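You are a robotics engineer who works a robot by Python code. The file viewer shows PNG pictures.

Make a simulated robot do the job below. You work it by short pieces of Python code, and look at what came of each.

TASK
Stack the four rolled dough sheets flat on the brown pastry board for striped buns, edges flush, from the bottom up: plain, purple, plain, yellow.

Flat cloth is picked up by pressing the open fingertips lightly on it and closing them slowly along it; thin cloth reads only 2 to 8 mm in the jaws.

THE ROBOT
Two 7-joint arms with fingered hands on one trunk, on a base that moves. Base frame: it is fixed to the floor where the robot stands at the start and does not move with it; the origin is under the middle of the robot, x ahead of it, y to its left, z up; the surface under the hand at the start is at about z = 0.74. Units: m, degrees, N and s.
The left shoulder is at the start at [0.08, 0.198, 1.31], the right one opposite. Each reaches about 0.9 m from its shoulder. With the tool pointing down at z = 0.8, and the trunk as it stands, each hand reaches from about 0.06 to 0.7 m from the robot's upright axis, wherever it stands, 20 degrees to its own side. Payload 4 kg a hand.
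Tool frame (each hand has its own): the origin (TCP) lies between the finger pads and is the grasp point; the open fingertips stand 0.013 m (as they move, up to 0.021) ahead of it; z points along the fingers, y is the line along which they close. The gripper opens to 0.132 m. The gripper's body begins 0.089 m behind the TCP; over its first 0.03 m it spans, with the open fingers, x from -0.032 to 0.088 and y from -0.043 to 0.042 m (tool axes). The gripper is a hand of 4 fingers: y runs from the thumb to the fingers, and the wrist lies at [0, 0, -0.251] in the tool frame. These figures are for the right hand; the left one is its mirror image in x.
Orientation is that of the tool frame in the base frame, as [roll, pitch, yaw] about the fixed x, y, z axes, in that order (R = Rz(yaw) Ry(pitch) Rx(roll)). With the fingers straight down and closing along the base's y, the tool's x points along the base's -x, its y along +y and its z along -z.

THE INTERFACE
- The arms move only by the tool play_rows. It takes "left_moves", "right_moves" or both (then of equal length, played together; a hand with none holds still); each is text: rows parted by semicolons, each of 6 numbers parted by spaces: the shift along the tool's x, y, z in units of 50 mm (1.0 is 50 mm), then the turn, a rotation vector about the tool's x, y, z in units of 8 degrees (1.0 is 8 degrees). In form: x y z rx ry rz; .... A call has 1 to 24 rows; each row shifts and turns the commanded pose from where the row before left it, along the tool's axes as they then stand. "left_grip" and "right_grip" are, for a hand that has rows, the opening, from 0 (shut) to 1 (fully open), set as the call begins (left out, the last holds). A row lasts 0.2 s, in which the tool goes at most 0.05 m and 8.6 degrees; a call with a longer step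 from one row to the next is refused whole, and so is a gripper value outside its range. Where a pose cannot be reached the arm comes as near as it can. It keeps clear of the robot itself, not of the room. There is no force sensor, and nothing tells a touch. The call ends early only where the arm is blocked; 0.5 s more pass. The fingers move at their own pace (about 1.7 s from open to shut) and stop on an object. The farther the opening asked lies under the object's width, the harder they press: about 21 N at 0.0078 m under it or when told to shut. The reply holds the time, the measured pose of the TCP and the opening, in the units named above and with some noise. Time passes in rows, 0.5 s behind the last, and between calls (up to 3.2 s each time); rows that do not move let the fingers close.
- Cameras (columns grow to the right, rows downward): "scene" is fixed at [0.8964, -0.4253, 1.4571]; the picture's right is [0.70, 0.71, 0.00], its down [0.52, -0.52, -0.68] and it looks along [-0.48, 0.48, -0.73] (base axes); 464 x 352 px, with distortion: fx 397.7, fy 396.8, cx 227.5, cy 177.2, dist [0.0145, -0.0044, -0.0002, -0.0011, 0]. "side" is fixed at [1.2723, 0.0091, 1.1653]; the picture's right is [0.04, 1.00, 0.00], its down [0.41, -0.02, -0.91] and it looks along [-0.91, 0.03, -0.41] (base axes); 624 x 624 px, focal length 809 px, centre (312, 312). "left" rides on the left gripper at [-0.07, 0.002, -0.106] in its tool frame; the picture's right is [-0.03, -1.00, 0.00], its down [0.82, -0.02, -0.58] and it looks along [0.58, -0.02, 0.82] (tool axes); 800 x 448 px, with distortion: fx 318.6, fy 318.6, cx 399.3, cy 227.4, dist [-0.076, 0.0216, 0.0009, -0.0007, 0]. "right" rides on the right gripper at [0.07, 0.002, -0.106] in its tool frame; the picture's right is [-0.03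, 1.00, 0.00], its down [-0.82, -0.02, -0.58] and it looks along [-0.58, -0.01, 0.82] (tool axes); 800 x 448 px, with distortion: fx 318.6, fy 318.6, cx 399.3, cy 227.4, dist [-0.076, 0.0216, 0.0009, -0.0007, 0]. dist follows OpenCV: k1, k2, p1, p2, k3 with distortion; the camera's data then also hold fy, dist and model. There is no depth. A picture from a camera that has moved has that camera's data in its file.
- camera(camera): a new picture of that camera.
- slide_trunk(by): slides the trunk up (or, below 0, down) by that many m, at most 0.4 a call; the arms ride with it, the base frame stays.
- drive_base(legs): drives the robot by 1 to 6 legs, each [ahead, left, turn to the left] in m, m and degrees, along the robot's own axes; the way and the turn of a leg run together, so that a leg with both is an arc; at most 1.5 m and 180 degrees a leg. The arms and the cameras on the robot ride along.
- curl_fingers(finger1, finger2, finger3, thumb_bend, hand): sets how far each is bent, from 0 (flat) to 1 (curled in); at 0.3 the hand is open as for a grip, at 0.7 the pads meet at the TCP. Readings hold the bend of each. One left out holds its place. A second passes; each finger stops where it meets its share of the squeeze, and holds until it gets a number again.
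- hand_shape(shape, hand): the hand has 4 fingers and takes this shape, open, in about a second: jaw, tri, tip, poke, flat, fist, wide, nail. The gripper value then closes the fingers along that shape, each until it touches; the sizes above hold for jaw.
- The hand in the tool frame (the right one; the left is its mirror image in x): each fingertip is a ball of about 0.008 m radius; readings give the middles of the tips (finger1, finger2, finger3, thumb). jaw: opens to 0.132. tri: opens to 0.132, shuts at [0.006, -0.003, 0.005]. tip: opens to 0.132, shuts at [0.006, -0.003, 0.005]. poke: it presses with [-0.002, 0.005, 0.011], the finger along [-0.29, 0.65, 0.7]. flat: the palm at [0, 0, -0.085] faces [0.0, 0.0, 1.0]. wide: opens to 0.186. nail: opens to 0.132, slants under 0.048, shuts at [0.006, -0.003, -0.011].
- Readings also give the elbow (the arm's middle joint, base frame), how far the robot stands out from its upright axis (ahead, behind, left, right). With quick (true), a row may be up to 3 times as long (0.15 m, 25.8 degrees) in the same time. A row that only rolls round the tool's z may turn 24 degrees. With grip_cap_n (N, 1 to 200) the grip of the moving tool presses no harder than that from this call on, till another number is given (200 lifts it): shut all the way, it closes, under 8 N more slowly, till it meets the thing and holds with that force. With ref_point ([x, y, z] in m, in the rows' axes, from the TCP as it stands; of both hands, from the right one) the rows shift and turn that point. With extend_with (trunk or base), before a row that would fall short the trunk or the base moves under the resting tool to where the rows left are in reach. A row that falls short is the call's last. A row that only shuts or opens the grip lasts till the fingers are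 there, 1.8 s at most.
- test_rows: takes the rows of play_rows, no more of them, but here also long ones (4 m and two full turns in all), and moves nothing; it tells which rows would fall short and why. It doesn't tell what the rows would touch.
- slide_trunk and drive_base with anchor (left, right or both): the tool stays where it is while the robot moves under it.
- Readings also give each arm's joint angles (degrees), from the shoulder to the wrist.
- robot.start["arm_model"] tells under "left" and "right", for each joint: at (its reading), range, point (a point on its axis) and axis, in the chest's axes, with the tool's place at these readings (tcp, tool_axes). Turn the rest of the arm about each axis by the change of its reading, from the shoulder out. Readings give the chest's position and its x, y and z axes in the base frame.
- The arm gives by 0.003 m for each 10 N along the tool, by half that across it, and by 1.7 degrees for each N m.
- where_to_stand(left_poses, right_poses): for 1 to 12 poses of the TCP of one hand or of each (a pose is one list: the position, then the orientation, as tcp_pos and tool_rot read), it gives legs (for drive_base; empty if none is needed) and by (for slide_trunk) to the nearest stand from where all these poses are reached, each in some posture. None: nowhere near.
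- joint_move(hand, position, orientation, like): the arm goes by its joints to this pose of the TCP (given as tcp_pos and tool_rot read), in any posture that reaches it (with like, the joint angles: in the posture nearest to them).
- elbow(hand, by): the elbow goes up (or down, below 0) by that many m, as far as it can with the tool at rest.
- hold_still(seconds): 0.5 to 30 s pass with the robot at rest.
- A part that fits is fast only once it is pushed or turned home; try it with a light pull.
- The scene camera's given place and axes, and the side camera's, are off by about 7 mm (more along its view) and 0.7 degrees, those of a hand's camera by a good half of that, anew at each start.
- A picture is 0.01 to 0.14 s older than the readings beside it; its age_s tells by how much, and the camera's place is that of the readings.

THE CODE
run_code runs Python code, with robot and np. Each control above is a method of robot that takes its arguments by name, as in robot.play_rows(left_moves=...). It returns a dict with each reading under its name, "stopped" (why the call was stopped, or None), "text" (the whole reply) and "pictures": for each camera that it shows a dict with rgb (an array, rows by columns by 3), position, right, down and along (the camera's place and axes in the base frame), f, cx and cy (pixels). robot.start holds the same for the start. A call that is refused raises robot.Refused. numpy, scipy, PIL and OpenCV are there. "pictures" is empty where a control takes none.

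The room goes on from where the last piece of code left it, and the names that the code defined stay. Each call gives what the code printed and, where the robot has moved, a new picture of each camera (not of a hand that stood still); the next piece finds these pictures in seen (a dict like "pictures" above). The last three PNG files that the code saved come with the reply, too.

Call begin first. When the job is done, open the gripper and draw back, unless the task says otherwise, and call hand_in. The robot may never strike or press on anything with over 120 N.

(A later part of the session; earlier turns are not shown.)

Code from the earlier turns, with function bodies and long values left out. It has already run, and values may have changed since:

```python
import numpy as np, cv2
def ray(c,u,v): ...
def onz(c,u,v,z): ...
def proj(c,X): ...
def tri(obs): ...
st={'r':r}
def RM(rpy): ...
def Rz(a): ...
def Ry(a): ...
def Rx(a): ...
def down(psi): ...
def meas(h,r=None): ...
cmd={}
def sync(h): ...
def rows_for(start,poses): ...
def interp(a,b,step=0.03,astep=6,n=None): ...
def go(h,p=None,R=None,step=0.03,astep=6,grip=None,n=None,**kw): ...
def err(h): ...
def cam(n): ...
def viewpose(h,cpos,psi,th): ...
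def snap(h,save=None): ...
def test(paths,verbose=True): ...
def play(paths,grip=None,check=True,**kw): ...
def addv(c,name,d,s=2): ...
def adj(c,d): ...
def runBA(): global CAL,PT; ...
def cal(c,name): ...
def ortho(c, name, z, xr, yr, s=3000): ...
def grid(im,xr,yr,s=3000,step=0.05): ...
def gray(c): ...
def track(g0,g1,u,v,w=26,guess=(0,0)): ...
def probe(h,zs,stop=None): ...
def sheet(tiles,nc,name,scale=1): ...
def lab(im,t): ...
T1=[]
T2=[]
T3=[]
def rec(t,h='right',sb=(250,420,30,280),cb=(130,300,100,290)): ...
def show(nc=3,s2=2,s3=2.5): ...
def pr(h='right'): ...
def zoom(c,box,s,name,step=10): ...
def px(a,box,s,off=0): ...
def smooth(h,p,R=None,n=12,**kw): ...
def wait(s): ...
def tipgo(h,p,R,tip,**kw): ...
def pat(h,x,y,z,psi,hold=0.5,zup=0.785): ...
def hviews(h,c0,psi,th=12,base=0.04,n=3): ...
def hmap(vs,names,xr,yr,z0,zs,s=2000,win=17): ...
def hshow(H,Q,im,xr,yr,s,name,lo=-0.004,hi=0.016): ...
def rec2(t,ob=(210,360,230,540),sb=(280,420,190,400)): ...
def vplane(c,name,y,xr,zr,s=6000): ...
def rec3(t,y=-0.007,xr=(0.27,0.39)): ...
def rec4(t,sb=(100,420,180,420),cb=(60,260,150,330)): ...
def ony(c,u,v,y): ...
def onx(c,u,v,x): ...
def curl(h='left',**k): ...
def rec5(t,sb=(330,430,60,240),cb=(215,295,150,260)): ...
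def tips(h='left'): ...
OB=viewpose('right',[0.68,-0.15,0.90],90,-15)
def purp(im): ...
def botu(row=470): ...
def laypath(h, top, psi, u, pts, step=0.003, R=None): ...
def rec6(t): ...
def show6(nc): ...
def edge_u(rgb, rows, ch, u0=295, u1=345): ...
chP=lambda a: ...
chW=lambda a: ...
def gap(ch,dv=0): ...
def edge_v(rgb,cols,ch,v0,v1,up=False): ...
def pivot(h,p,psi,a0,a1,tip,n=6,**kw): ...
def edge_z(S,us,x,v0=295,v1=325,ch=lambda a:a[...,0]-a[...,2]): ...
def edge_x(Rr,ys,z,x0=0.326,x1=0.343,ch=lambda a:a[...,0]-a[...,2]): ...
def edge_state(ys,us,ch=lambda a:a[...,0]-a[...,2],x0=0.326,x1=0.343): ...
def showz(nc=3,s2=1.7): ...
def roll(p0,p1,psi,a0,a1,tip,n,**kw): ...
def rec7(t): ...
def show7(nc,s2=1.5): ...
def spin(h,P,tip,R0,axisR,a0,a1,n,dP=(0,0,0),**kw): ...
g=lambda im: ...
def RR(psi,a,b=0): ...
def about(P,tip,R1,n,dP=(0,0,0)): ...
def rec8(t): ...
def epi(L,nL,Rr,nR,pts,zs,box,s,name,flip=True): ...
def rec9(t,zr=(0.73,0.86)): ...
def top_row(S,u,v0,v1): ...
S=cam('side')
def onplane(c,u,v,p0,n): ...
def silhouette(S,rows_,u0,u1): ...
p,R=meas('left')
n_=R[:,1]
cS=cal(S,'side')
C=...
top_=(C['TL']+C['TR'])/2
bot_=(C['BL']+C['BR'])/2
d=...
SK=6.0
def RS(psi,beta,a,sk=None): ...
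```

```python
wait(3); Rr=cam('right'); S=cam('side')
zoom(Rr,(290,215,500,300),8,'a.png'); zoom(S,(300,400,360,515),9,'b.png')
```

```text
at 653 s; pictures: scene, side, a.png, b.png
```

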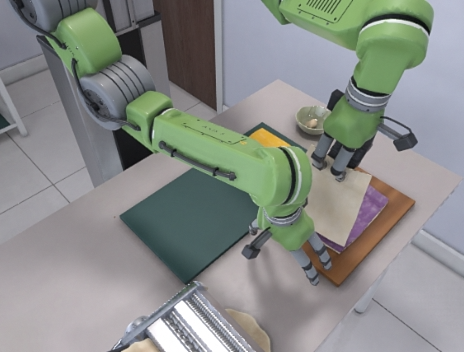

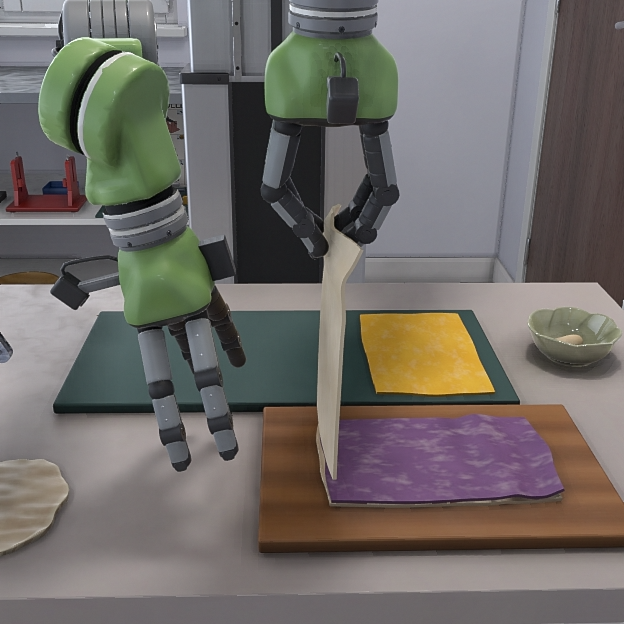

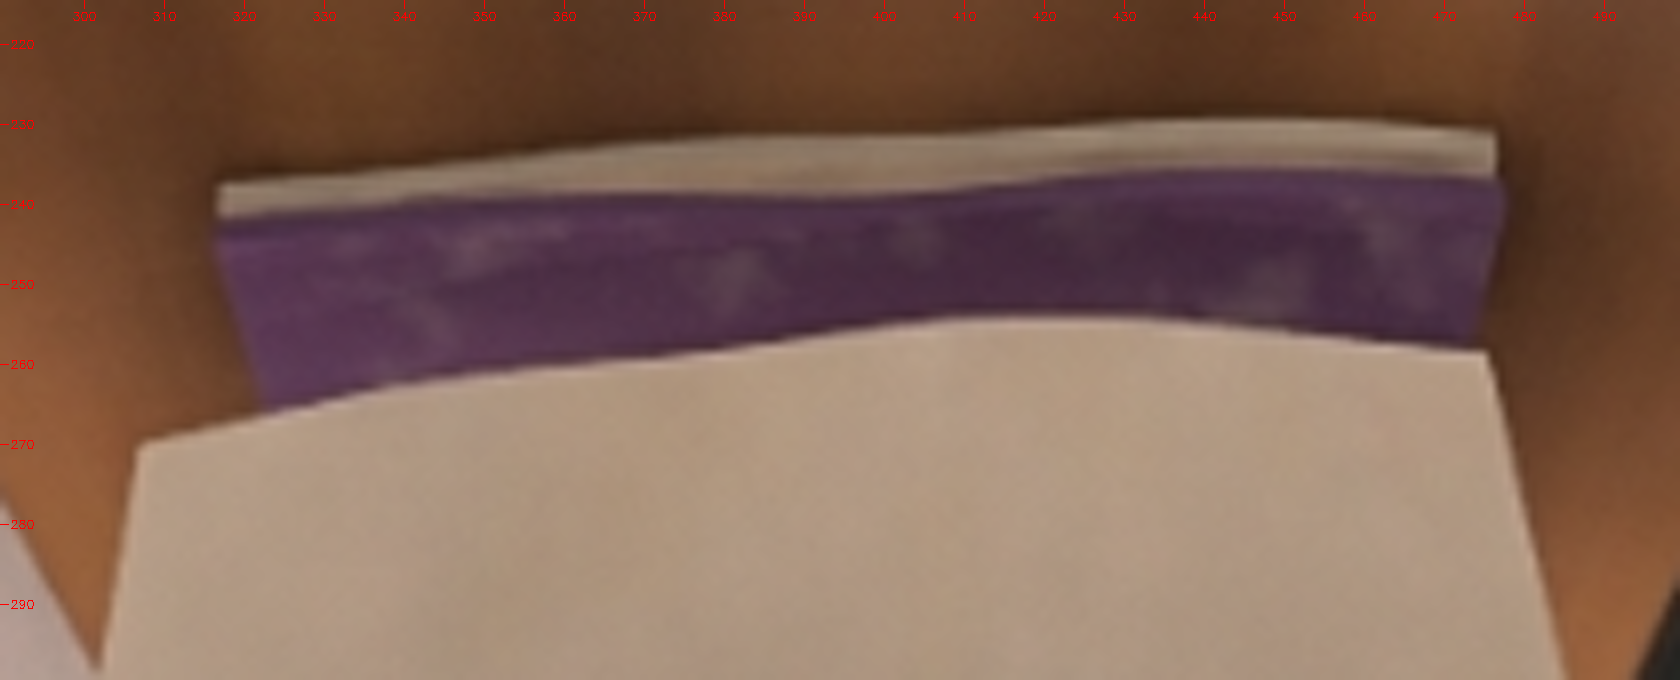

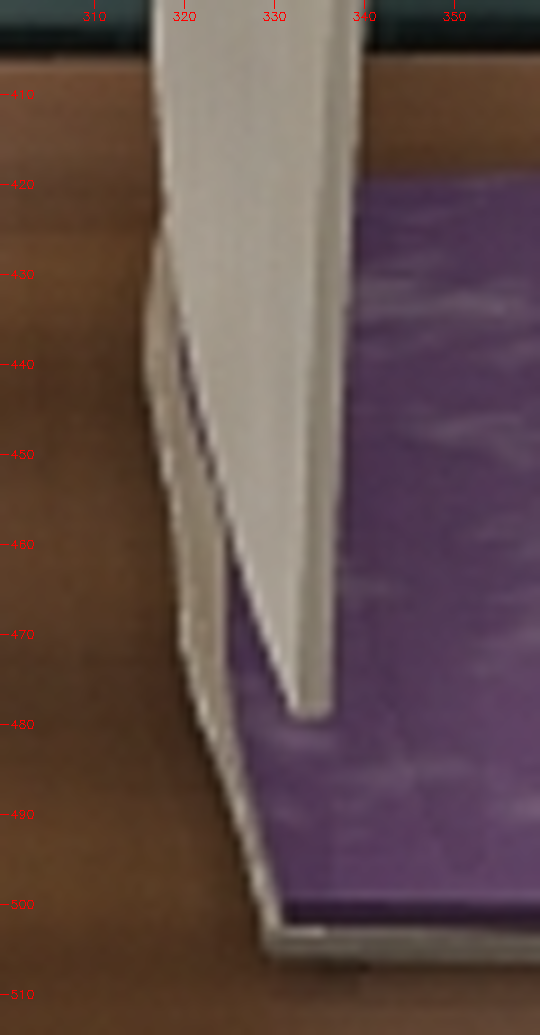

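```python
cR=cal(Rr,'right'); cS=cal(S,'side')
print('hang far',tri([(cR,306.5,270),(cS,332,479)]))
print('stack far (purple top)',tri([(cR,316,244),(cS,330.3,499.5)]),'L1 top',tri([(cR,316.5,241.5),(cS,328.7,502.5)]))
print('stack near purple',onz(cR,477.5,239.5,0.7633),onz(cR,476.3,234.5,0.760))
# near corner and bulge of hanging sheet: y from the side view's silhouette
for nm,uv in (('near',(475.5,258.5)),('bulge',(420,254)),('q',(360,260.5))):
    for y in (0.036,0.038,0.040,0.042):
        X=ony(cR,*uv,y); print(nm,X.round(4),proj(cS,X).round(1))
for u,v in ((350,241.5),(395,242),(420,240),(445,238.5)): print('purple rim',onz(cR,u,v,0.7633).round(4))
```

```text
hang far (array([0.74549824, 0.04474568, 0.78541079]), [0.3, 0.3])
stack far (purple top) (array([0.74197917, 0.04392229, 0.76280909]), [0.4, 0.4]) L1 top (array([0.74204308, 0.0430158 , 0.76046713]), [0.2, 0.2])
stack near purple [0.62008589 0.04049226 0.7633    ] [0.62077347 0.03861482 0.76      ]
near [0.6255 0.036  0.7833] [[314.7 404.5]]
near [0.6249 0.038  0.782 ] [[316.8 405.4]]
near [0.6244 0.04   0.7807] [[318.9 406.4]]
near [0.6239 0.042  0.7793] [[321.  407.3]]
bulge [0.664  0.036  0.7787] [[316.4 431.2]]
bulge [0.6639 0.038  0.7773] [[318.6 432.4]]
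bulge [0.6637 0.04   0.7759] [[320.8 433.6]]
bulge [0.6636 0.042  0.7745] [[323.1 434.9]]
q [0.706  0.036  0.7834] [[318.6 453.5]]
q [0.7064 0.038  0.782 ] [[320.9 455. ]]
q [0.7067 0.04   0.7807] [[323.3 456.6]]
q [0.707  0.042  0.7793] [[325.7 458.1]]
purple rim [0.7155 0.0403 0.7633]
purple rim [0.6819 0.0418 0.7633]
purple rim [0.6632 0.0399 0.7633]
purple rim [0.6446 0.0386 0.7633]
at 653 s; pictures: none, as the robot has not moved
```

```python
SK=6.7
smooth('left',[0.6795,0.0425,0.958],RS(-1.8,0,0),n=12); wait(6); pr('left')
Rr=cam('right'); S=cam('side')
zoom(Rr,(290,215,500,300),8,'a.png'); zoom(S,(300,400,360,515),9,'b.png')
```

```text
[0.6795 0.0425 0.958 ] 0.0032 [ 0.  -1.6 -0.8] [[0.0109, 0.0093, -0.0079, -0.0067], [0.0049, 0.0046, 0.004, 0.0051]]
at 661 s; pictures: scene, left, side, a.png, b.png
```

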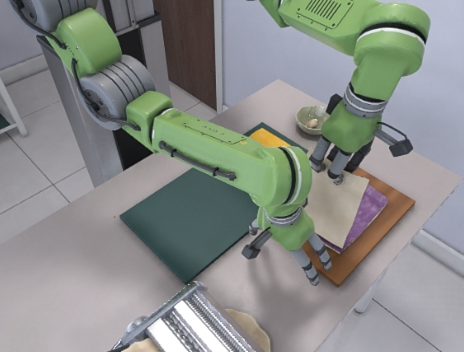

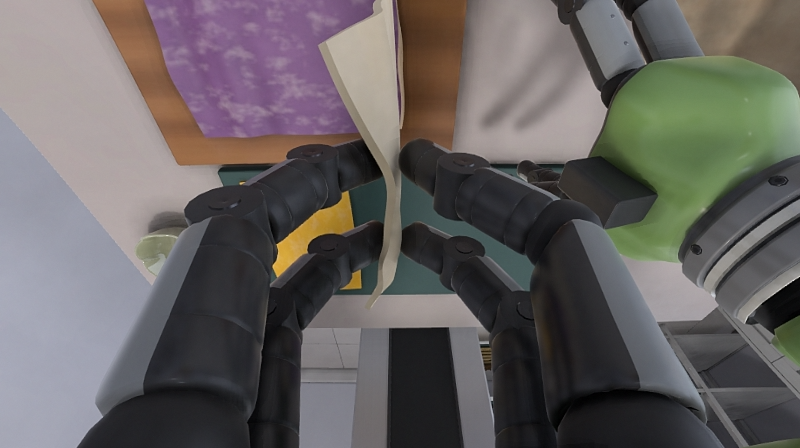

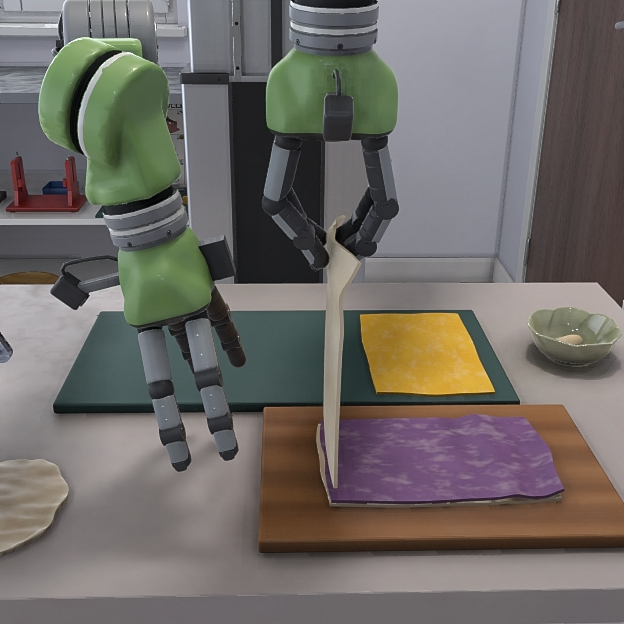

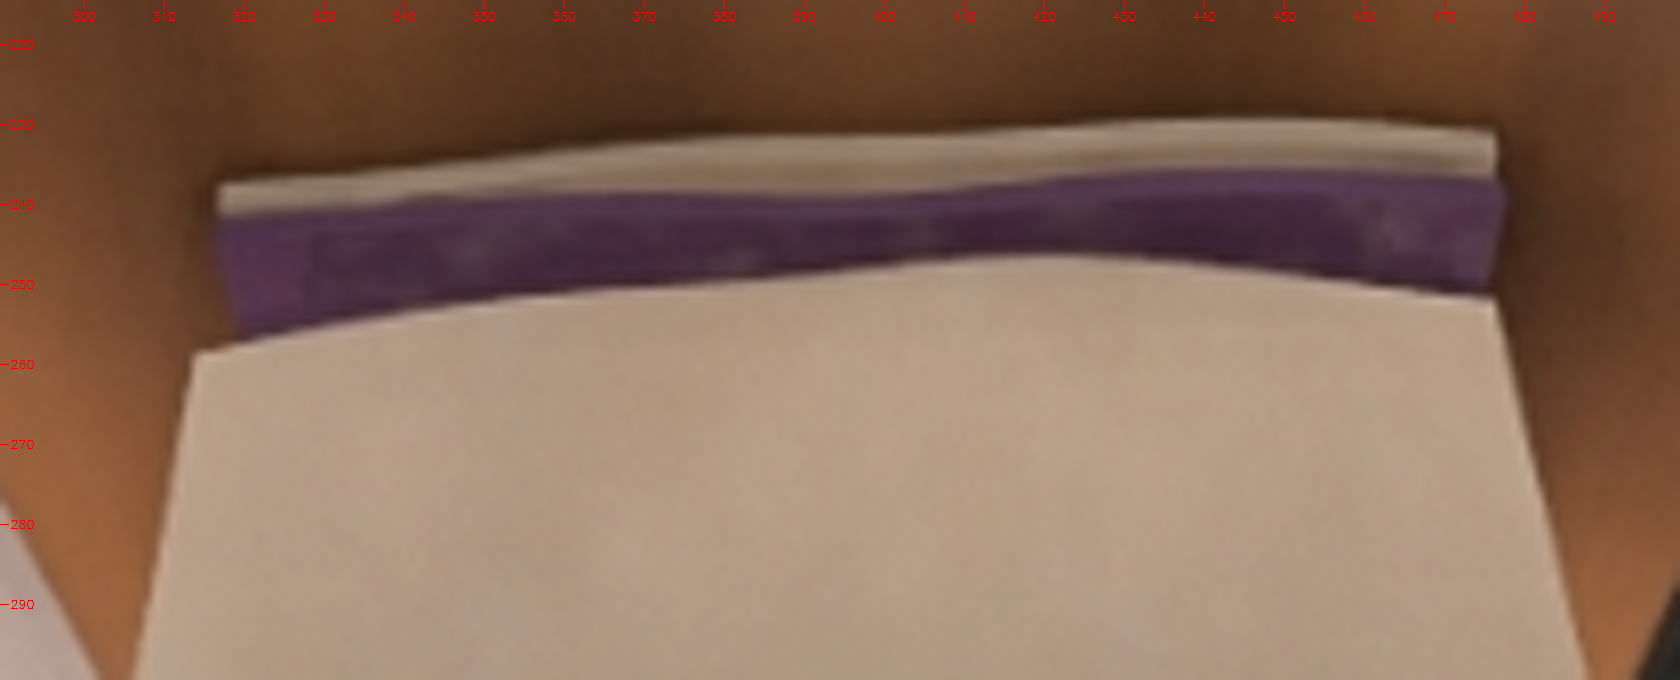

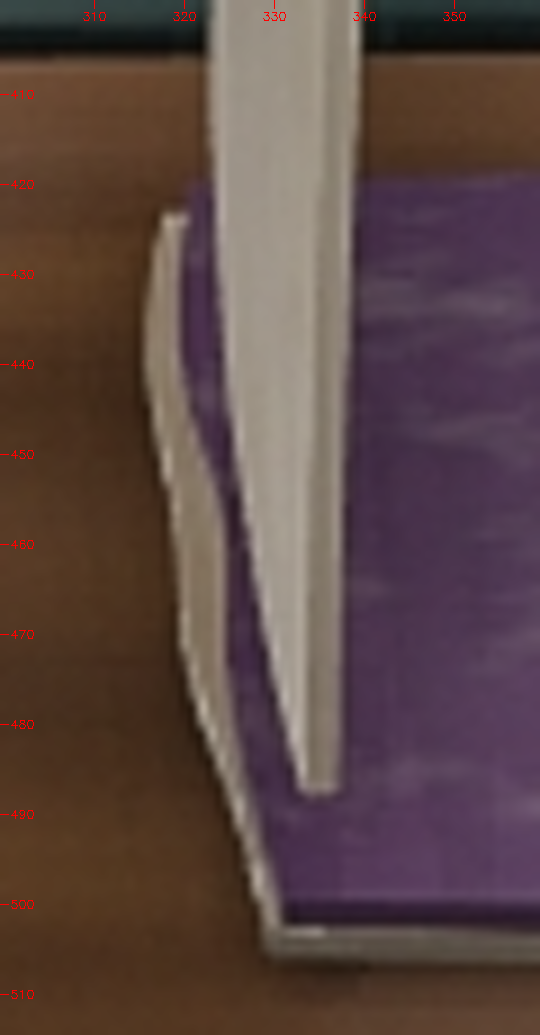

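```python
cR=cal(Rr,'right'); cS=cal(S,'side')
print(tri([(cR,313.5,259),(cS,333,487.5)]), ony(cR,476.3,252,0.0435), ony(cR,420,246.5,0.0432))
def lay(top,pts,step=0.003):
    # pts: (d,dz,dx,psi,beta,a)
    ps=[]; a0=cmd['left']
    for d,dz,dx,psi,be,a in pts:
        b=(np.array(top)+[dx,d,dz],RS(psi,be,a)); ps+=interp(a0,b,step,astep=2); a0=b
    return play({'left':ps})
T1.clear();T2.clear();T3.clear()
top3=np.array([0.6795,0.0395,0.9535])
smooth('left',top3+[0,0,0.003],n=10); wait(4); rec6('hover'); pr('left')
lay(top3,[(0,0.0005,0,-1.8,0,0),(0.003,-0.003,0,-1.8,0,0),(0.008,-0.006,0,-1.8,0,0)],0.002); rec6('d8'); pr('left')
lay(top3,[(0.015,-0.009,0,-1.5,0,0),(0.03,-0.017,0,-1.0,2,0)]); rec6('d30'); pr('left')
show6(3)
```

```text
(array([0.74243403, 0.04595491, 0.7750212 ]), [0.2, 0.2]) [0.62197625 0.0435     0.77254527] [0.66324675 0.0432     0.7668298 ]
[0.6795 0.0395 0.9565] 0.0032 [0.1 0.  0.1] [[0.0109, 0.0093, -0.0079, -0.007], [0.0049, 0.0046, 0.004, 0.0052]]
[0.6795 0.0475 0.9475] 0.0032 [ 0.1  0.2 -0.5] [[0.0109, 0.0093, -0.0079, -0.0072], [0.0049, 0.0046, 0.004, 0.0035]]
[0.6795 0.0695 0.9365] 0.0032 [-0.2 -0.4  0.1] [[0.0109, 0.0093, -0.0079, -0.0072], [0.0049, 0.0046, 0.004, 0.0035]]
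at 673 s; pictures: scene, left, side, a.png, b.png
```

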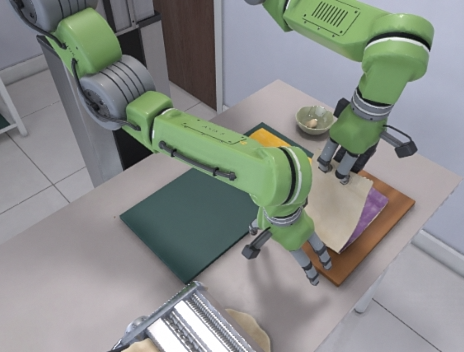

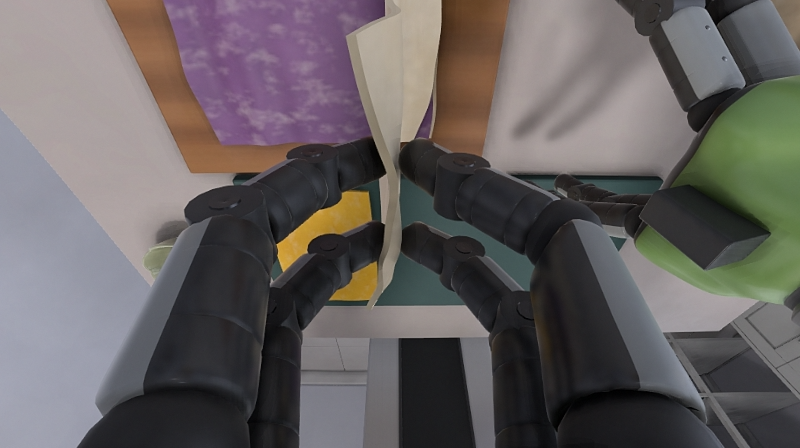

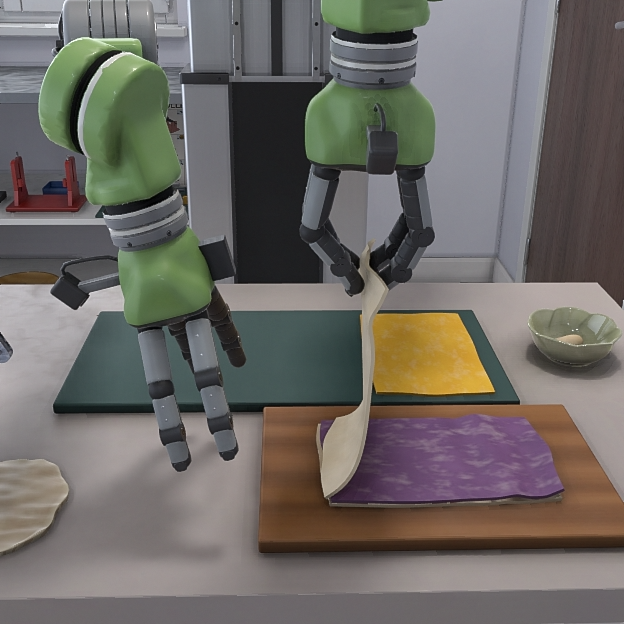

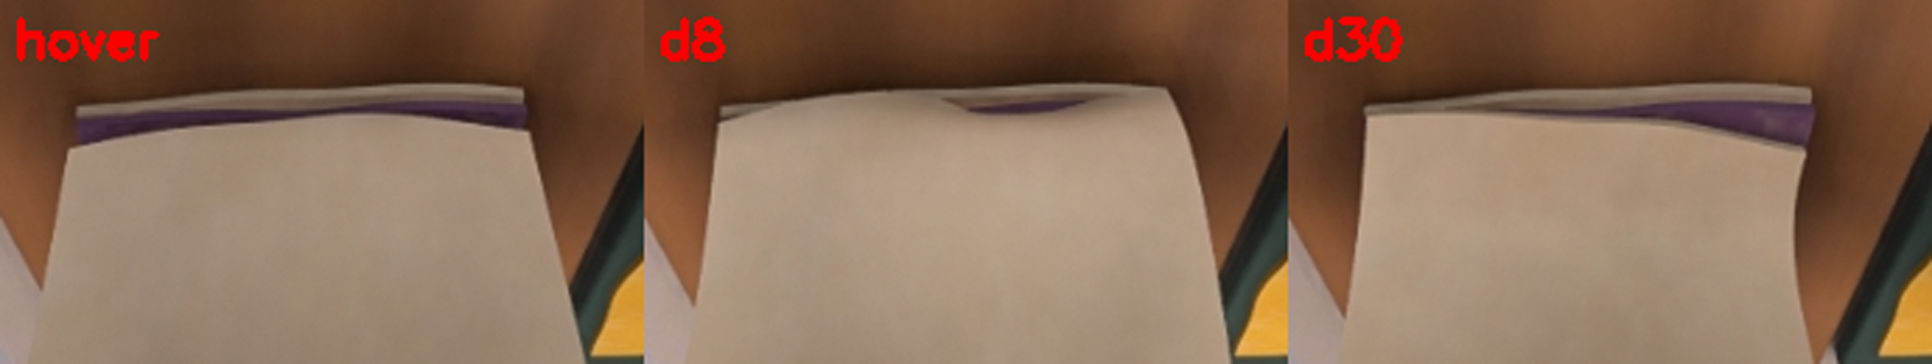

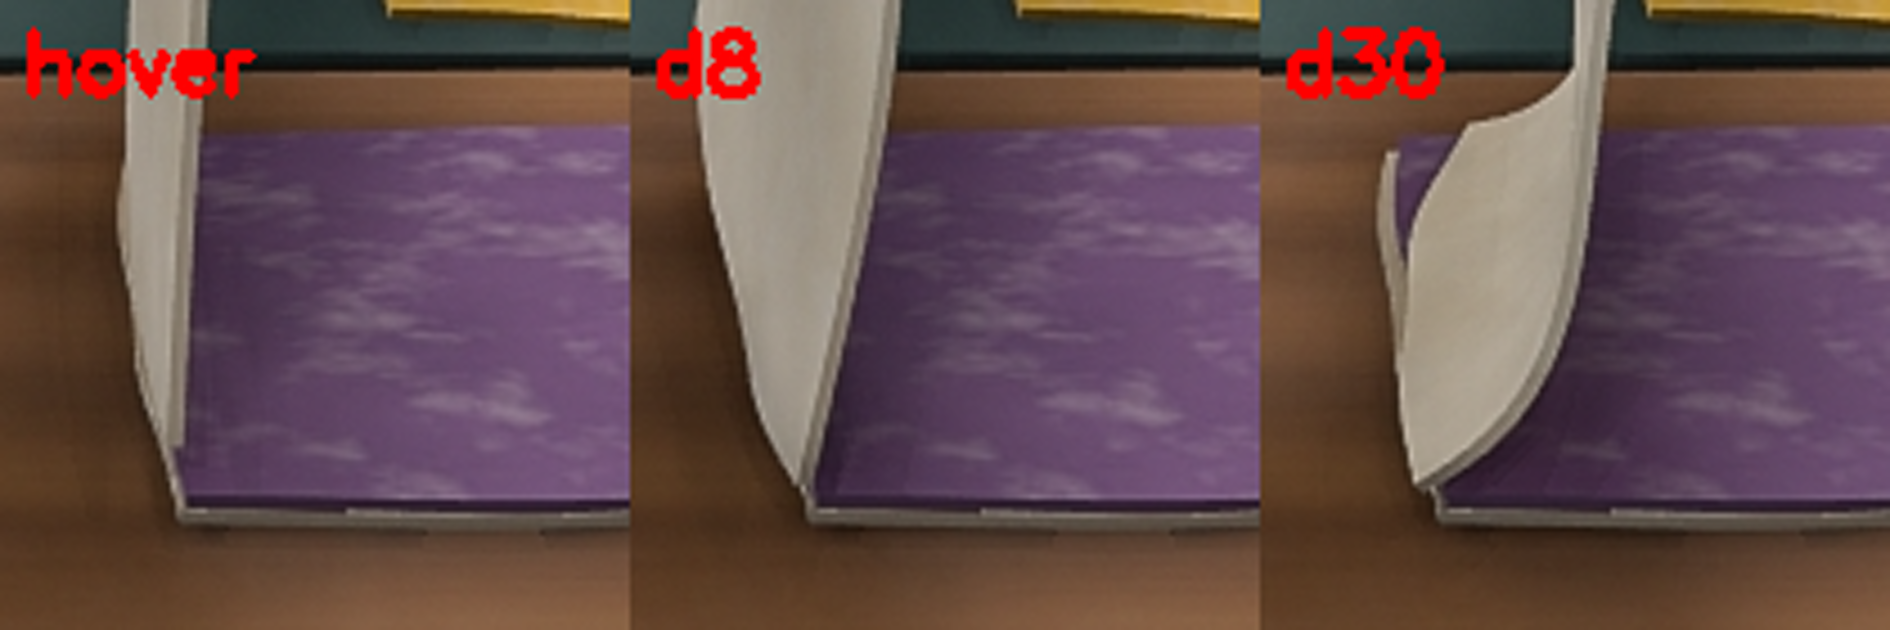

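```python
Rr=cam('right'); S=cam('side'); cR=cal(Rr,'right'); cS=cal(S,'side')
zoom(Rr,(290,215,500,300),8,'a.png'); zoom(S,(300,380,390,515),8,'b.png')
print(tri([(cR,474.5,253.5),(cS,330.5,417.5)]), tri([(cR,317.5,241),(cS,324,497.5)]))
```

```text
(array([0.62162516, 0.05152369, 0.76751023]), [0.8, 0.8]) (array([0.73975543, 0.0390701 , 0.76345675]), [0.1, 0.1])
at 674 s; pictures: a.png, b.png
```

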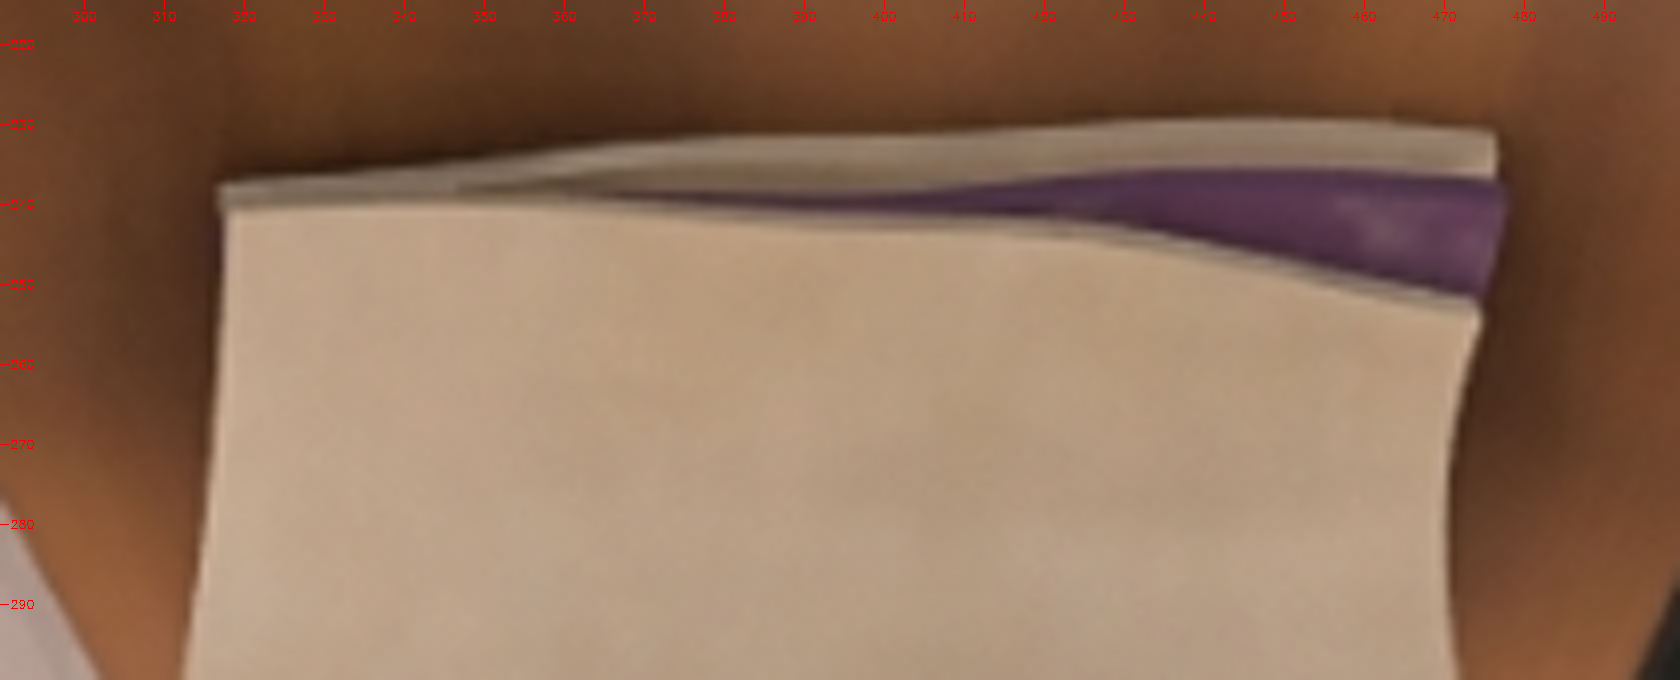

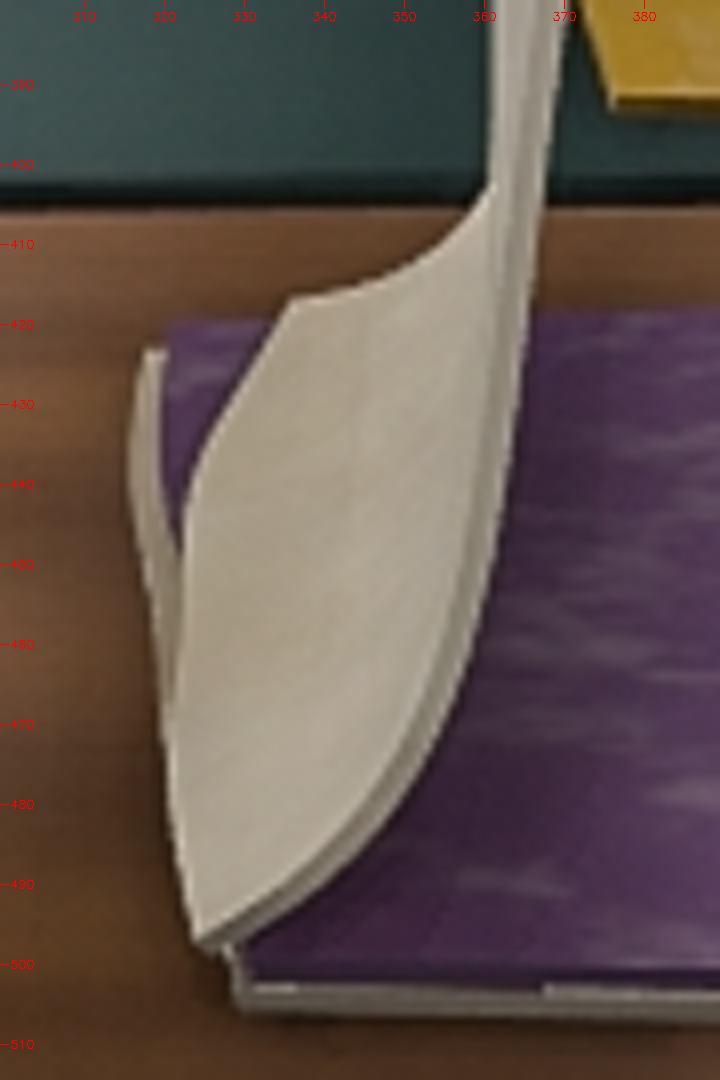

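```python
lay(top3,[(0.02,-0.010,0,-1.0,0,0)]); rec6('d20')
lay(top3,[(0.012,-0.004,0,-1.0,0,0)],0.002); rec6('d12')
lay(top3,[(0.004,0.002,0,-1.0,0,0),(0.002,0.006,0,-1.0,0,0)],0.002); wait(4); rec6('hover'); pr('left')
show6(3)
```

```text
[0.6795 0.0415 0.9595] 0.0032 [ 0.8 -0.2  0.8] [[0.0109, 0.0093, -0.0079, -0.0072], [0.0049, 0.0046, 0.004, 0.0035]]
at 684 s; pictures: scene, left, side, a.png, b.png
```

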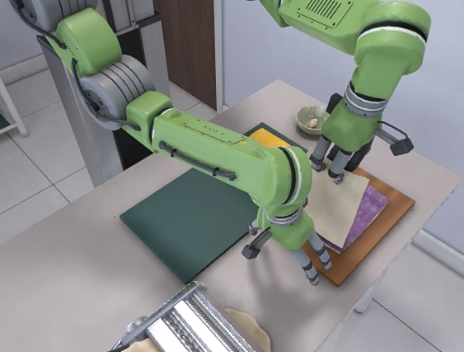

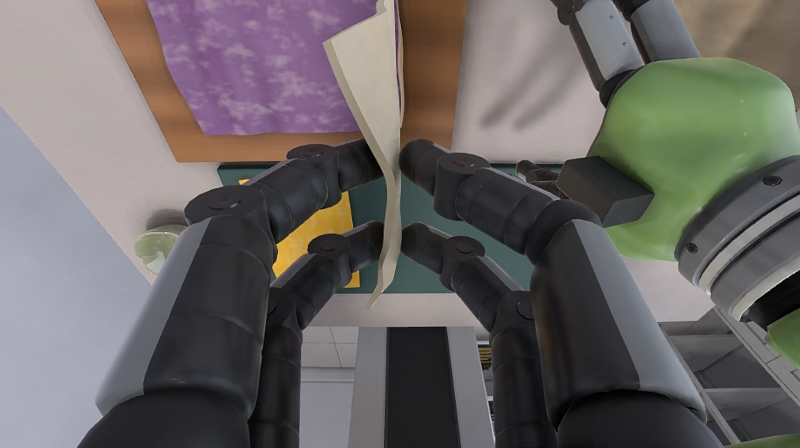

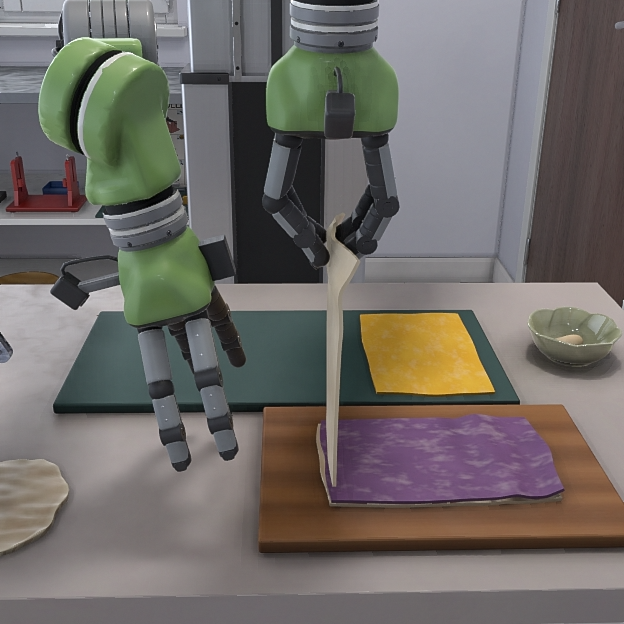

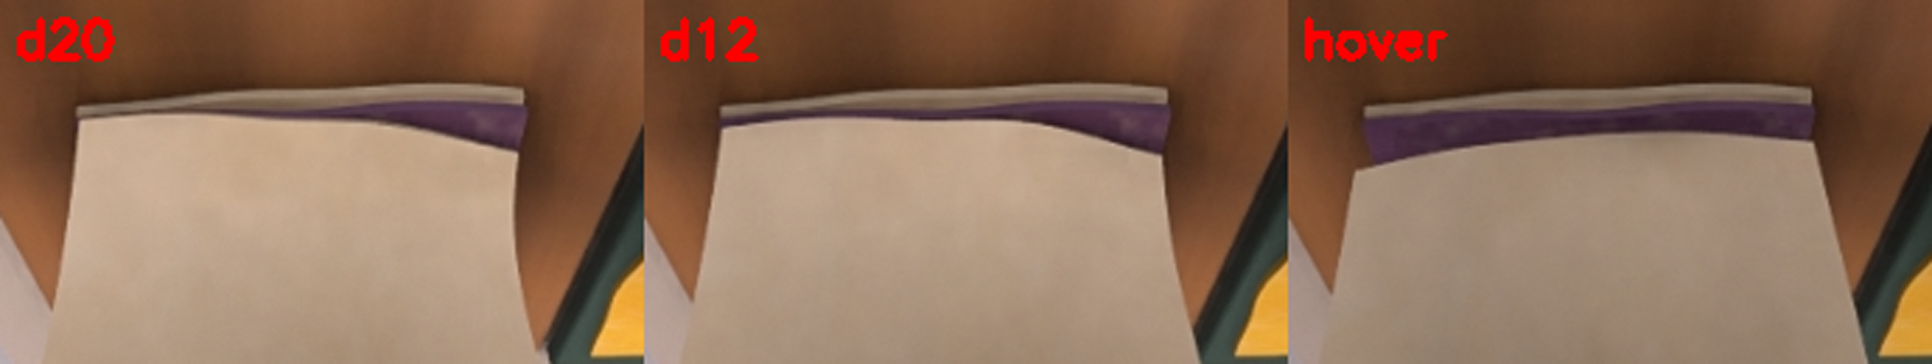

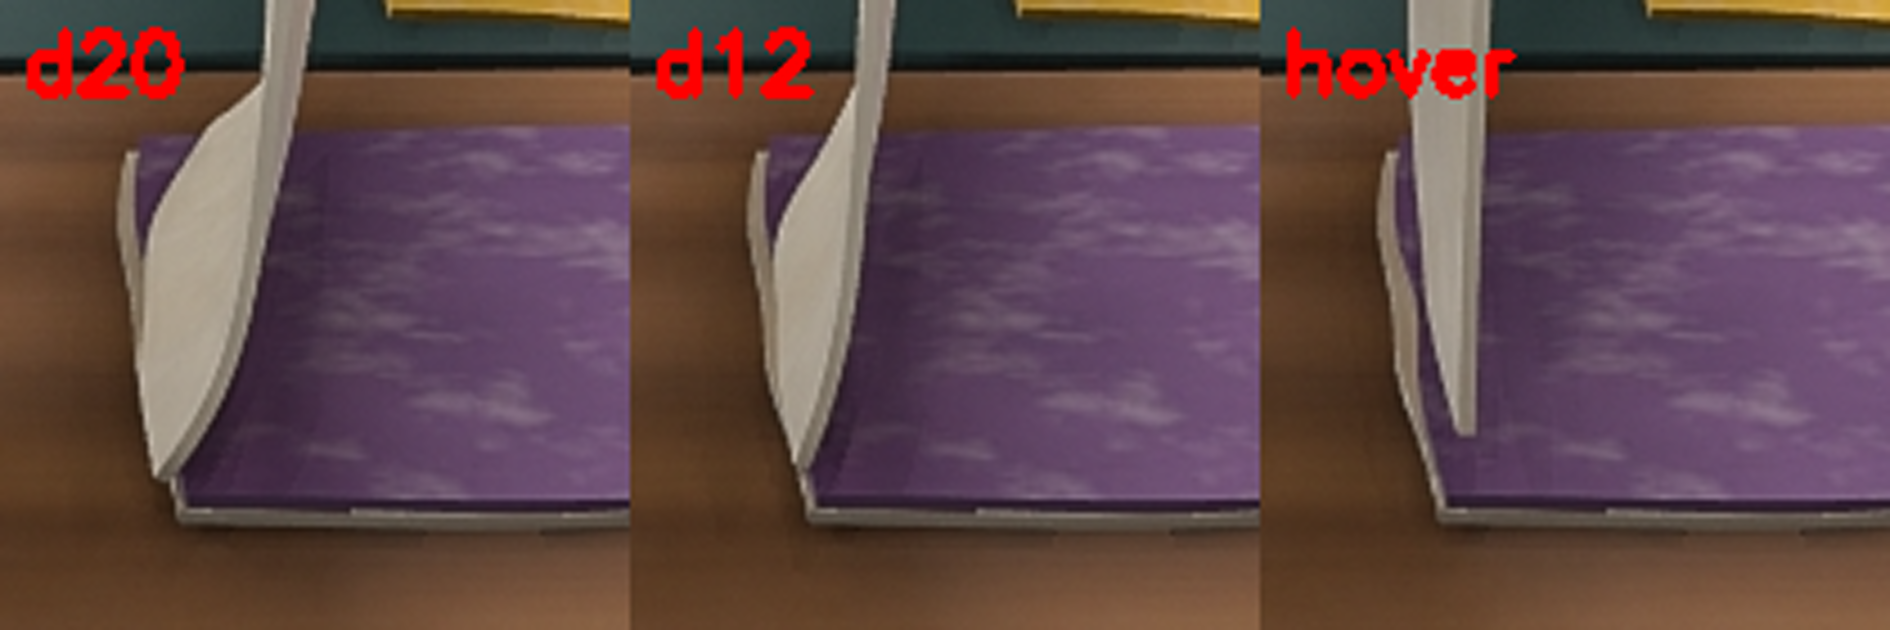

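```python
top3=np.array([0.680,0.0410,0.9535])
smooth('left',top3+[0,0,0.004],RS(4.5,0,0),n=12); wait(5); rec6('hover')
lay(top3,[(0,0.0005,0,4.5,0,0),(0.005,-0.002,0,4.5,0,0),(0.012,-0.0045,0,4.5,0,0)],0.002); rec6('d12')
lay(top3,[(0.02,-0.010,0,4.5,0,0),(0.03,-0.017,0,3.5,2,0)],0.002); rec6('d30')
show6(3)
```

```text
at 699 s; pictures: scene, left, side, a.png, b.png
```

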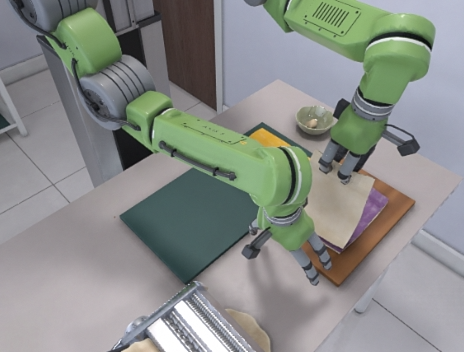

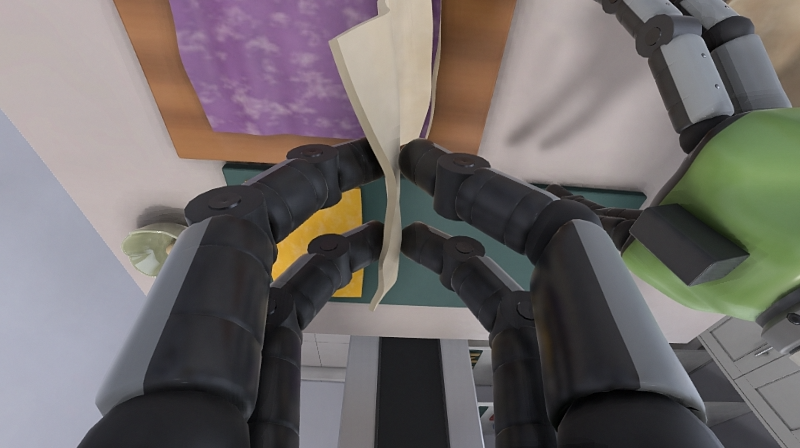

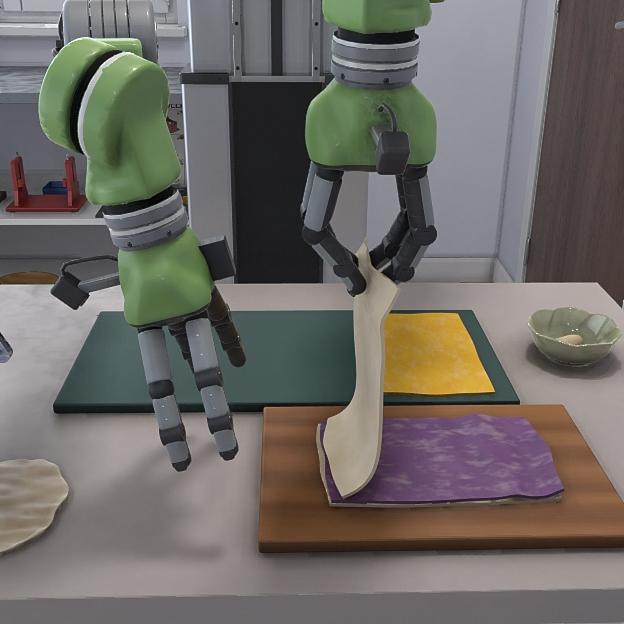

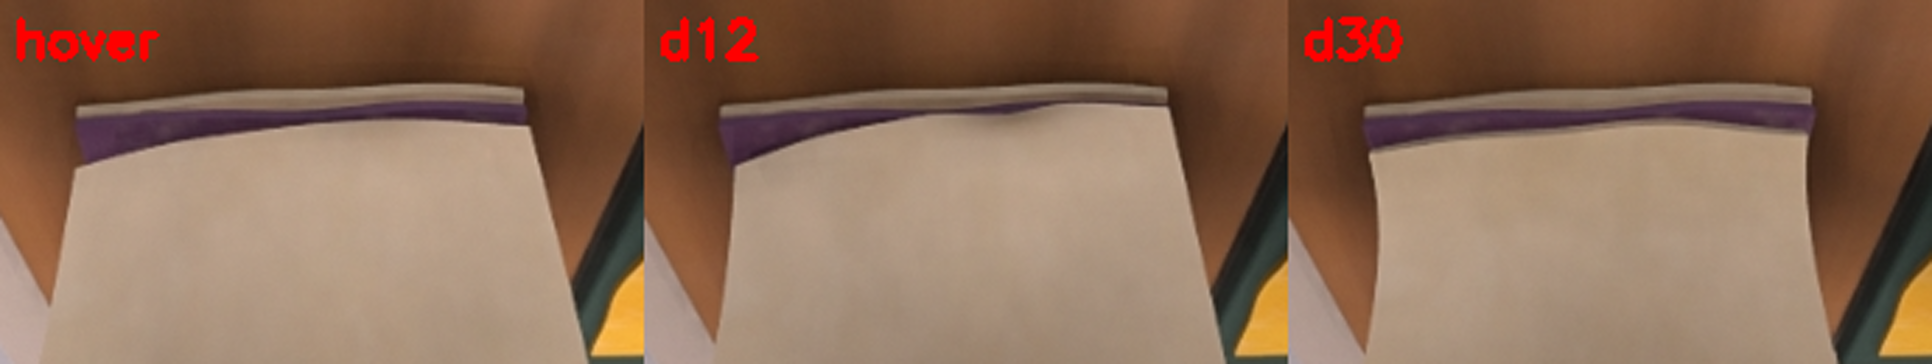

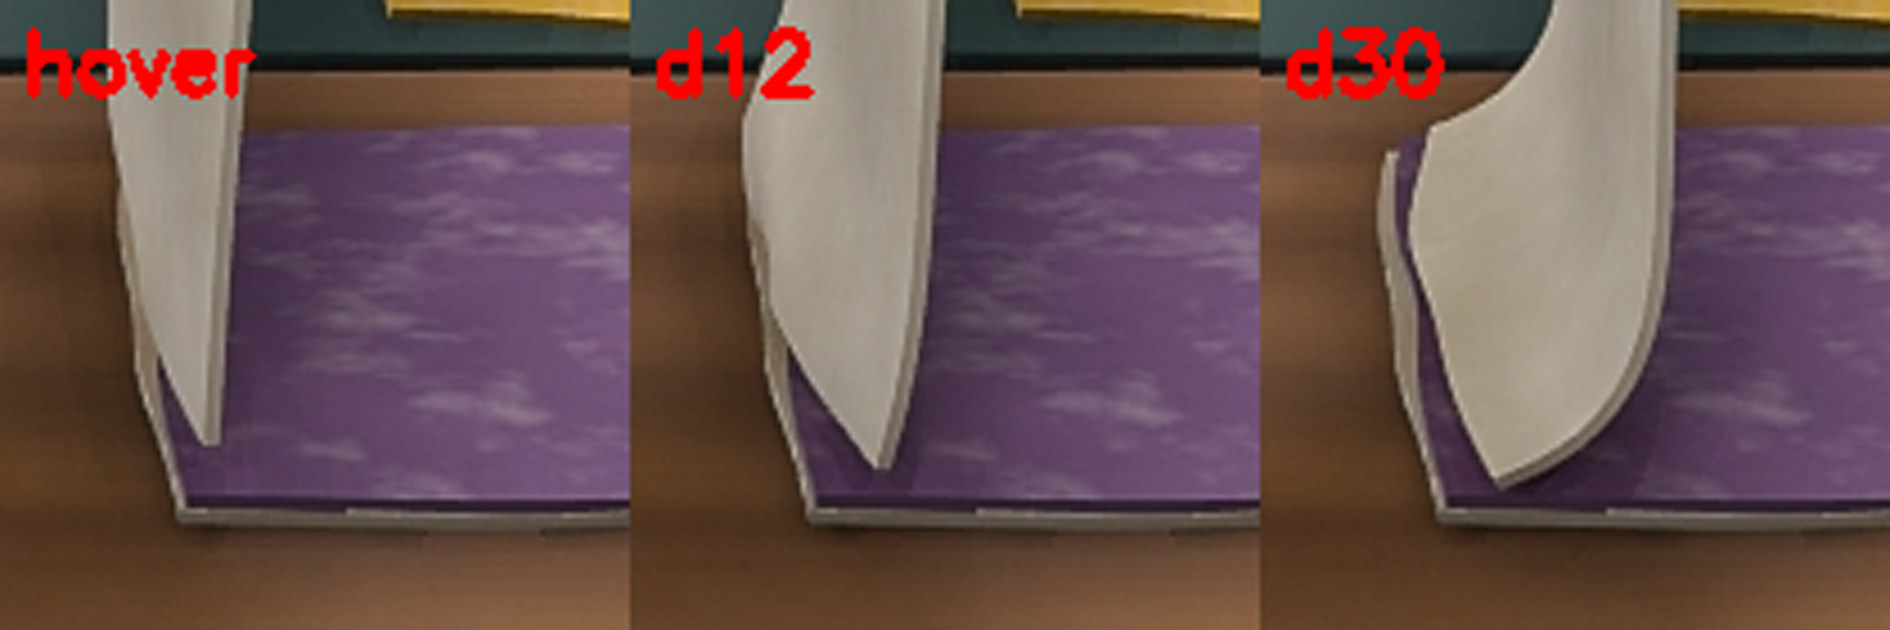

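```python
lay(top3,[(0.022,-0.019,0,2,2,0)],0.002); rec6('d22')
lay(top3,[(0.014,-0.020,0,1,2,0)],0.002); rec6('d14')
lay(top3,[(0.007,-0.020,0,0,2,0)],0.002); rec6('d7')
show6(3)
```

```text
at 705 s; pictures: scene, left, side, a.png, b.png
```

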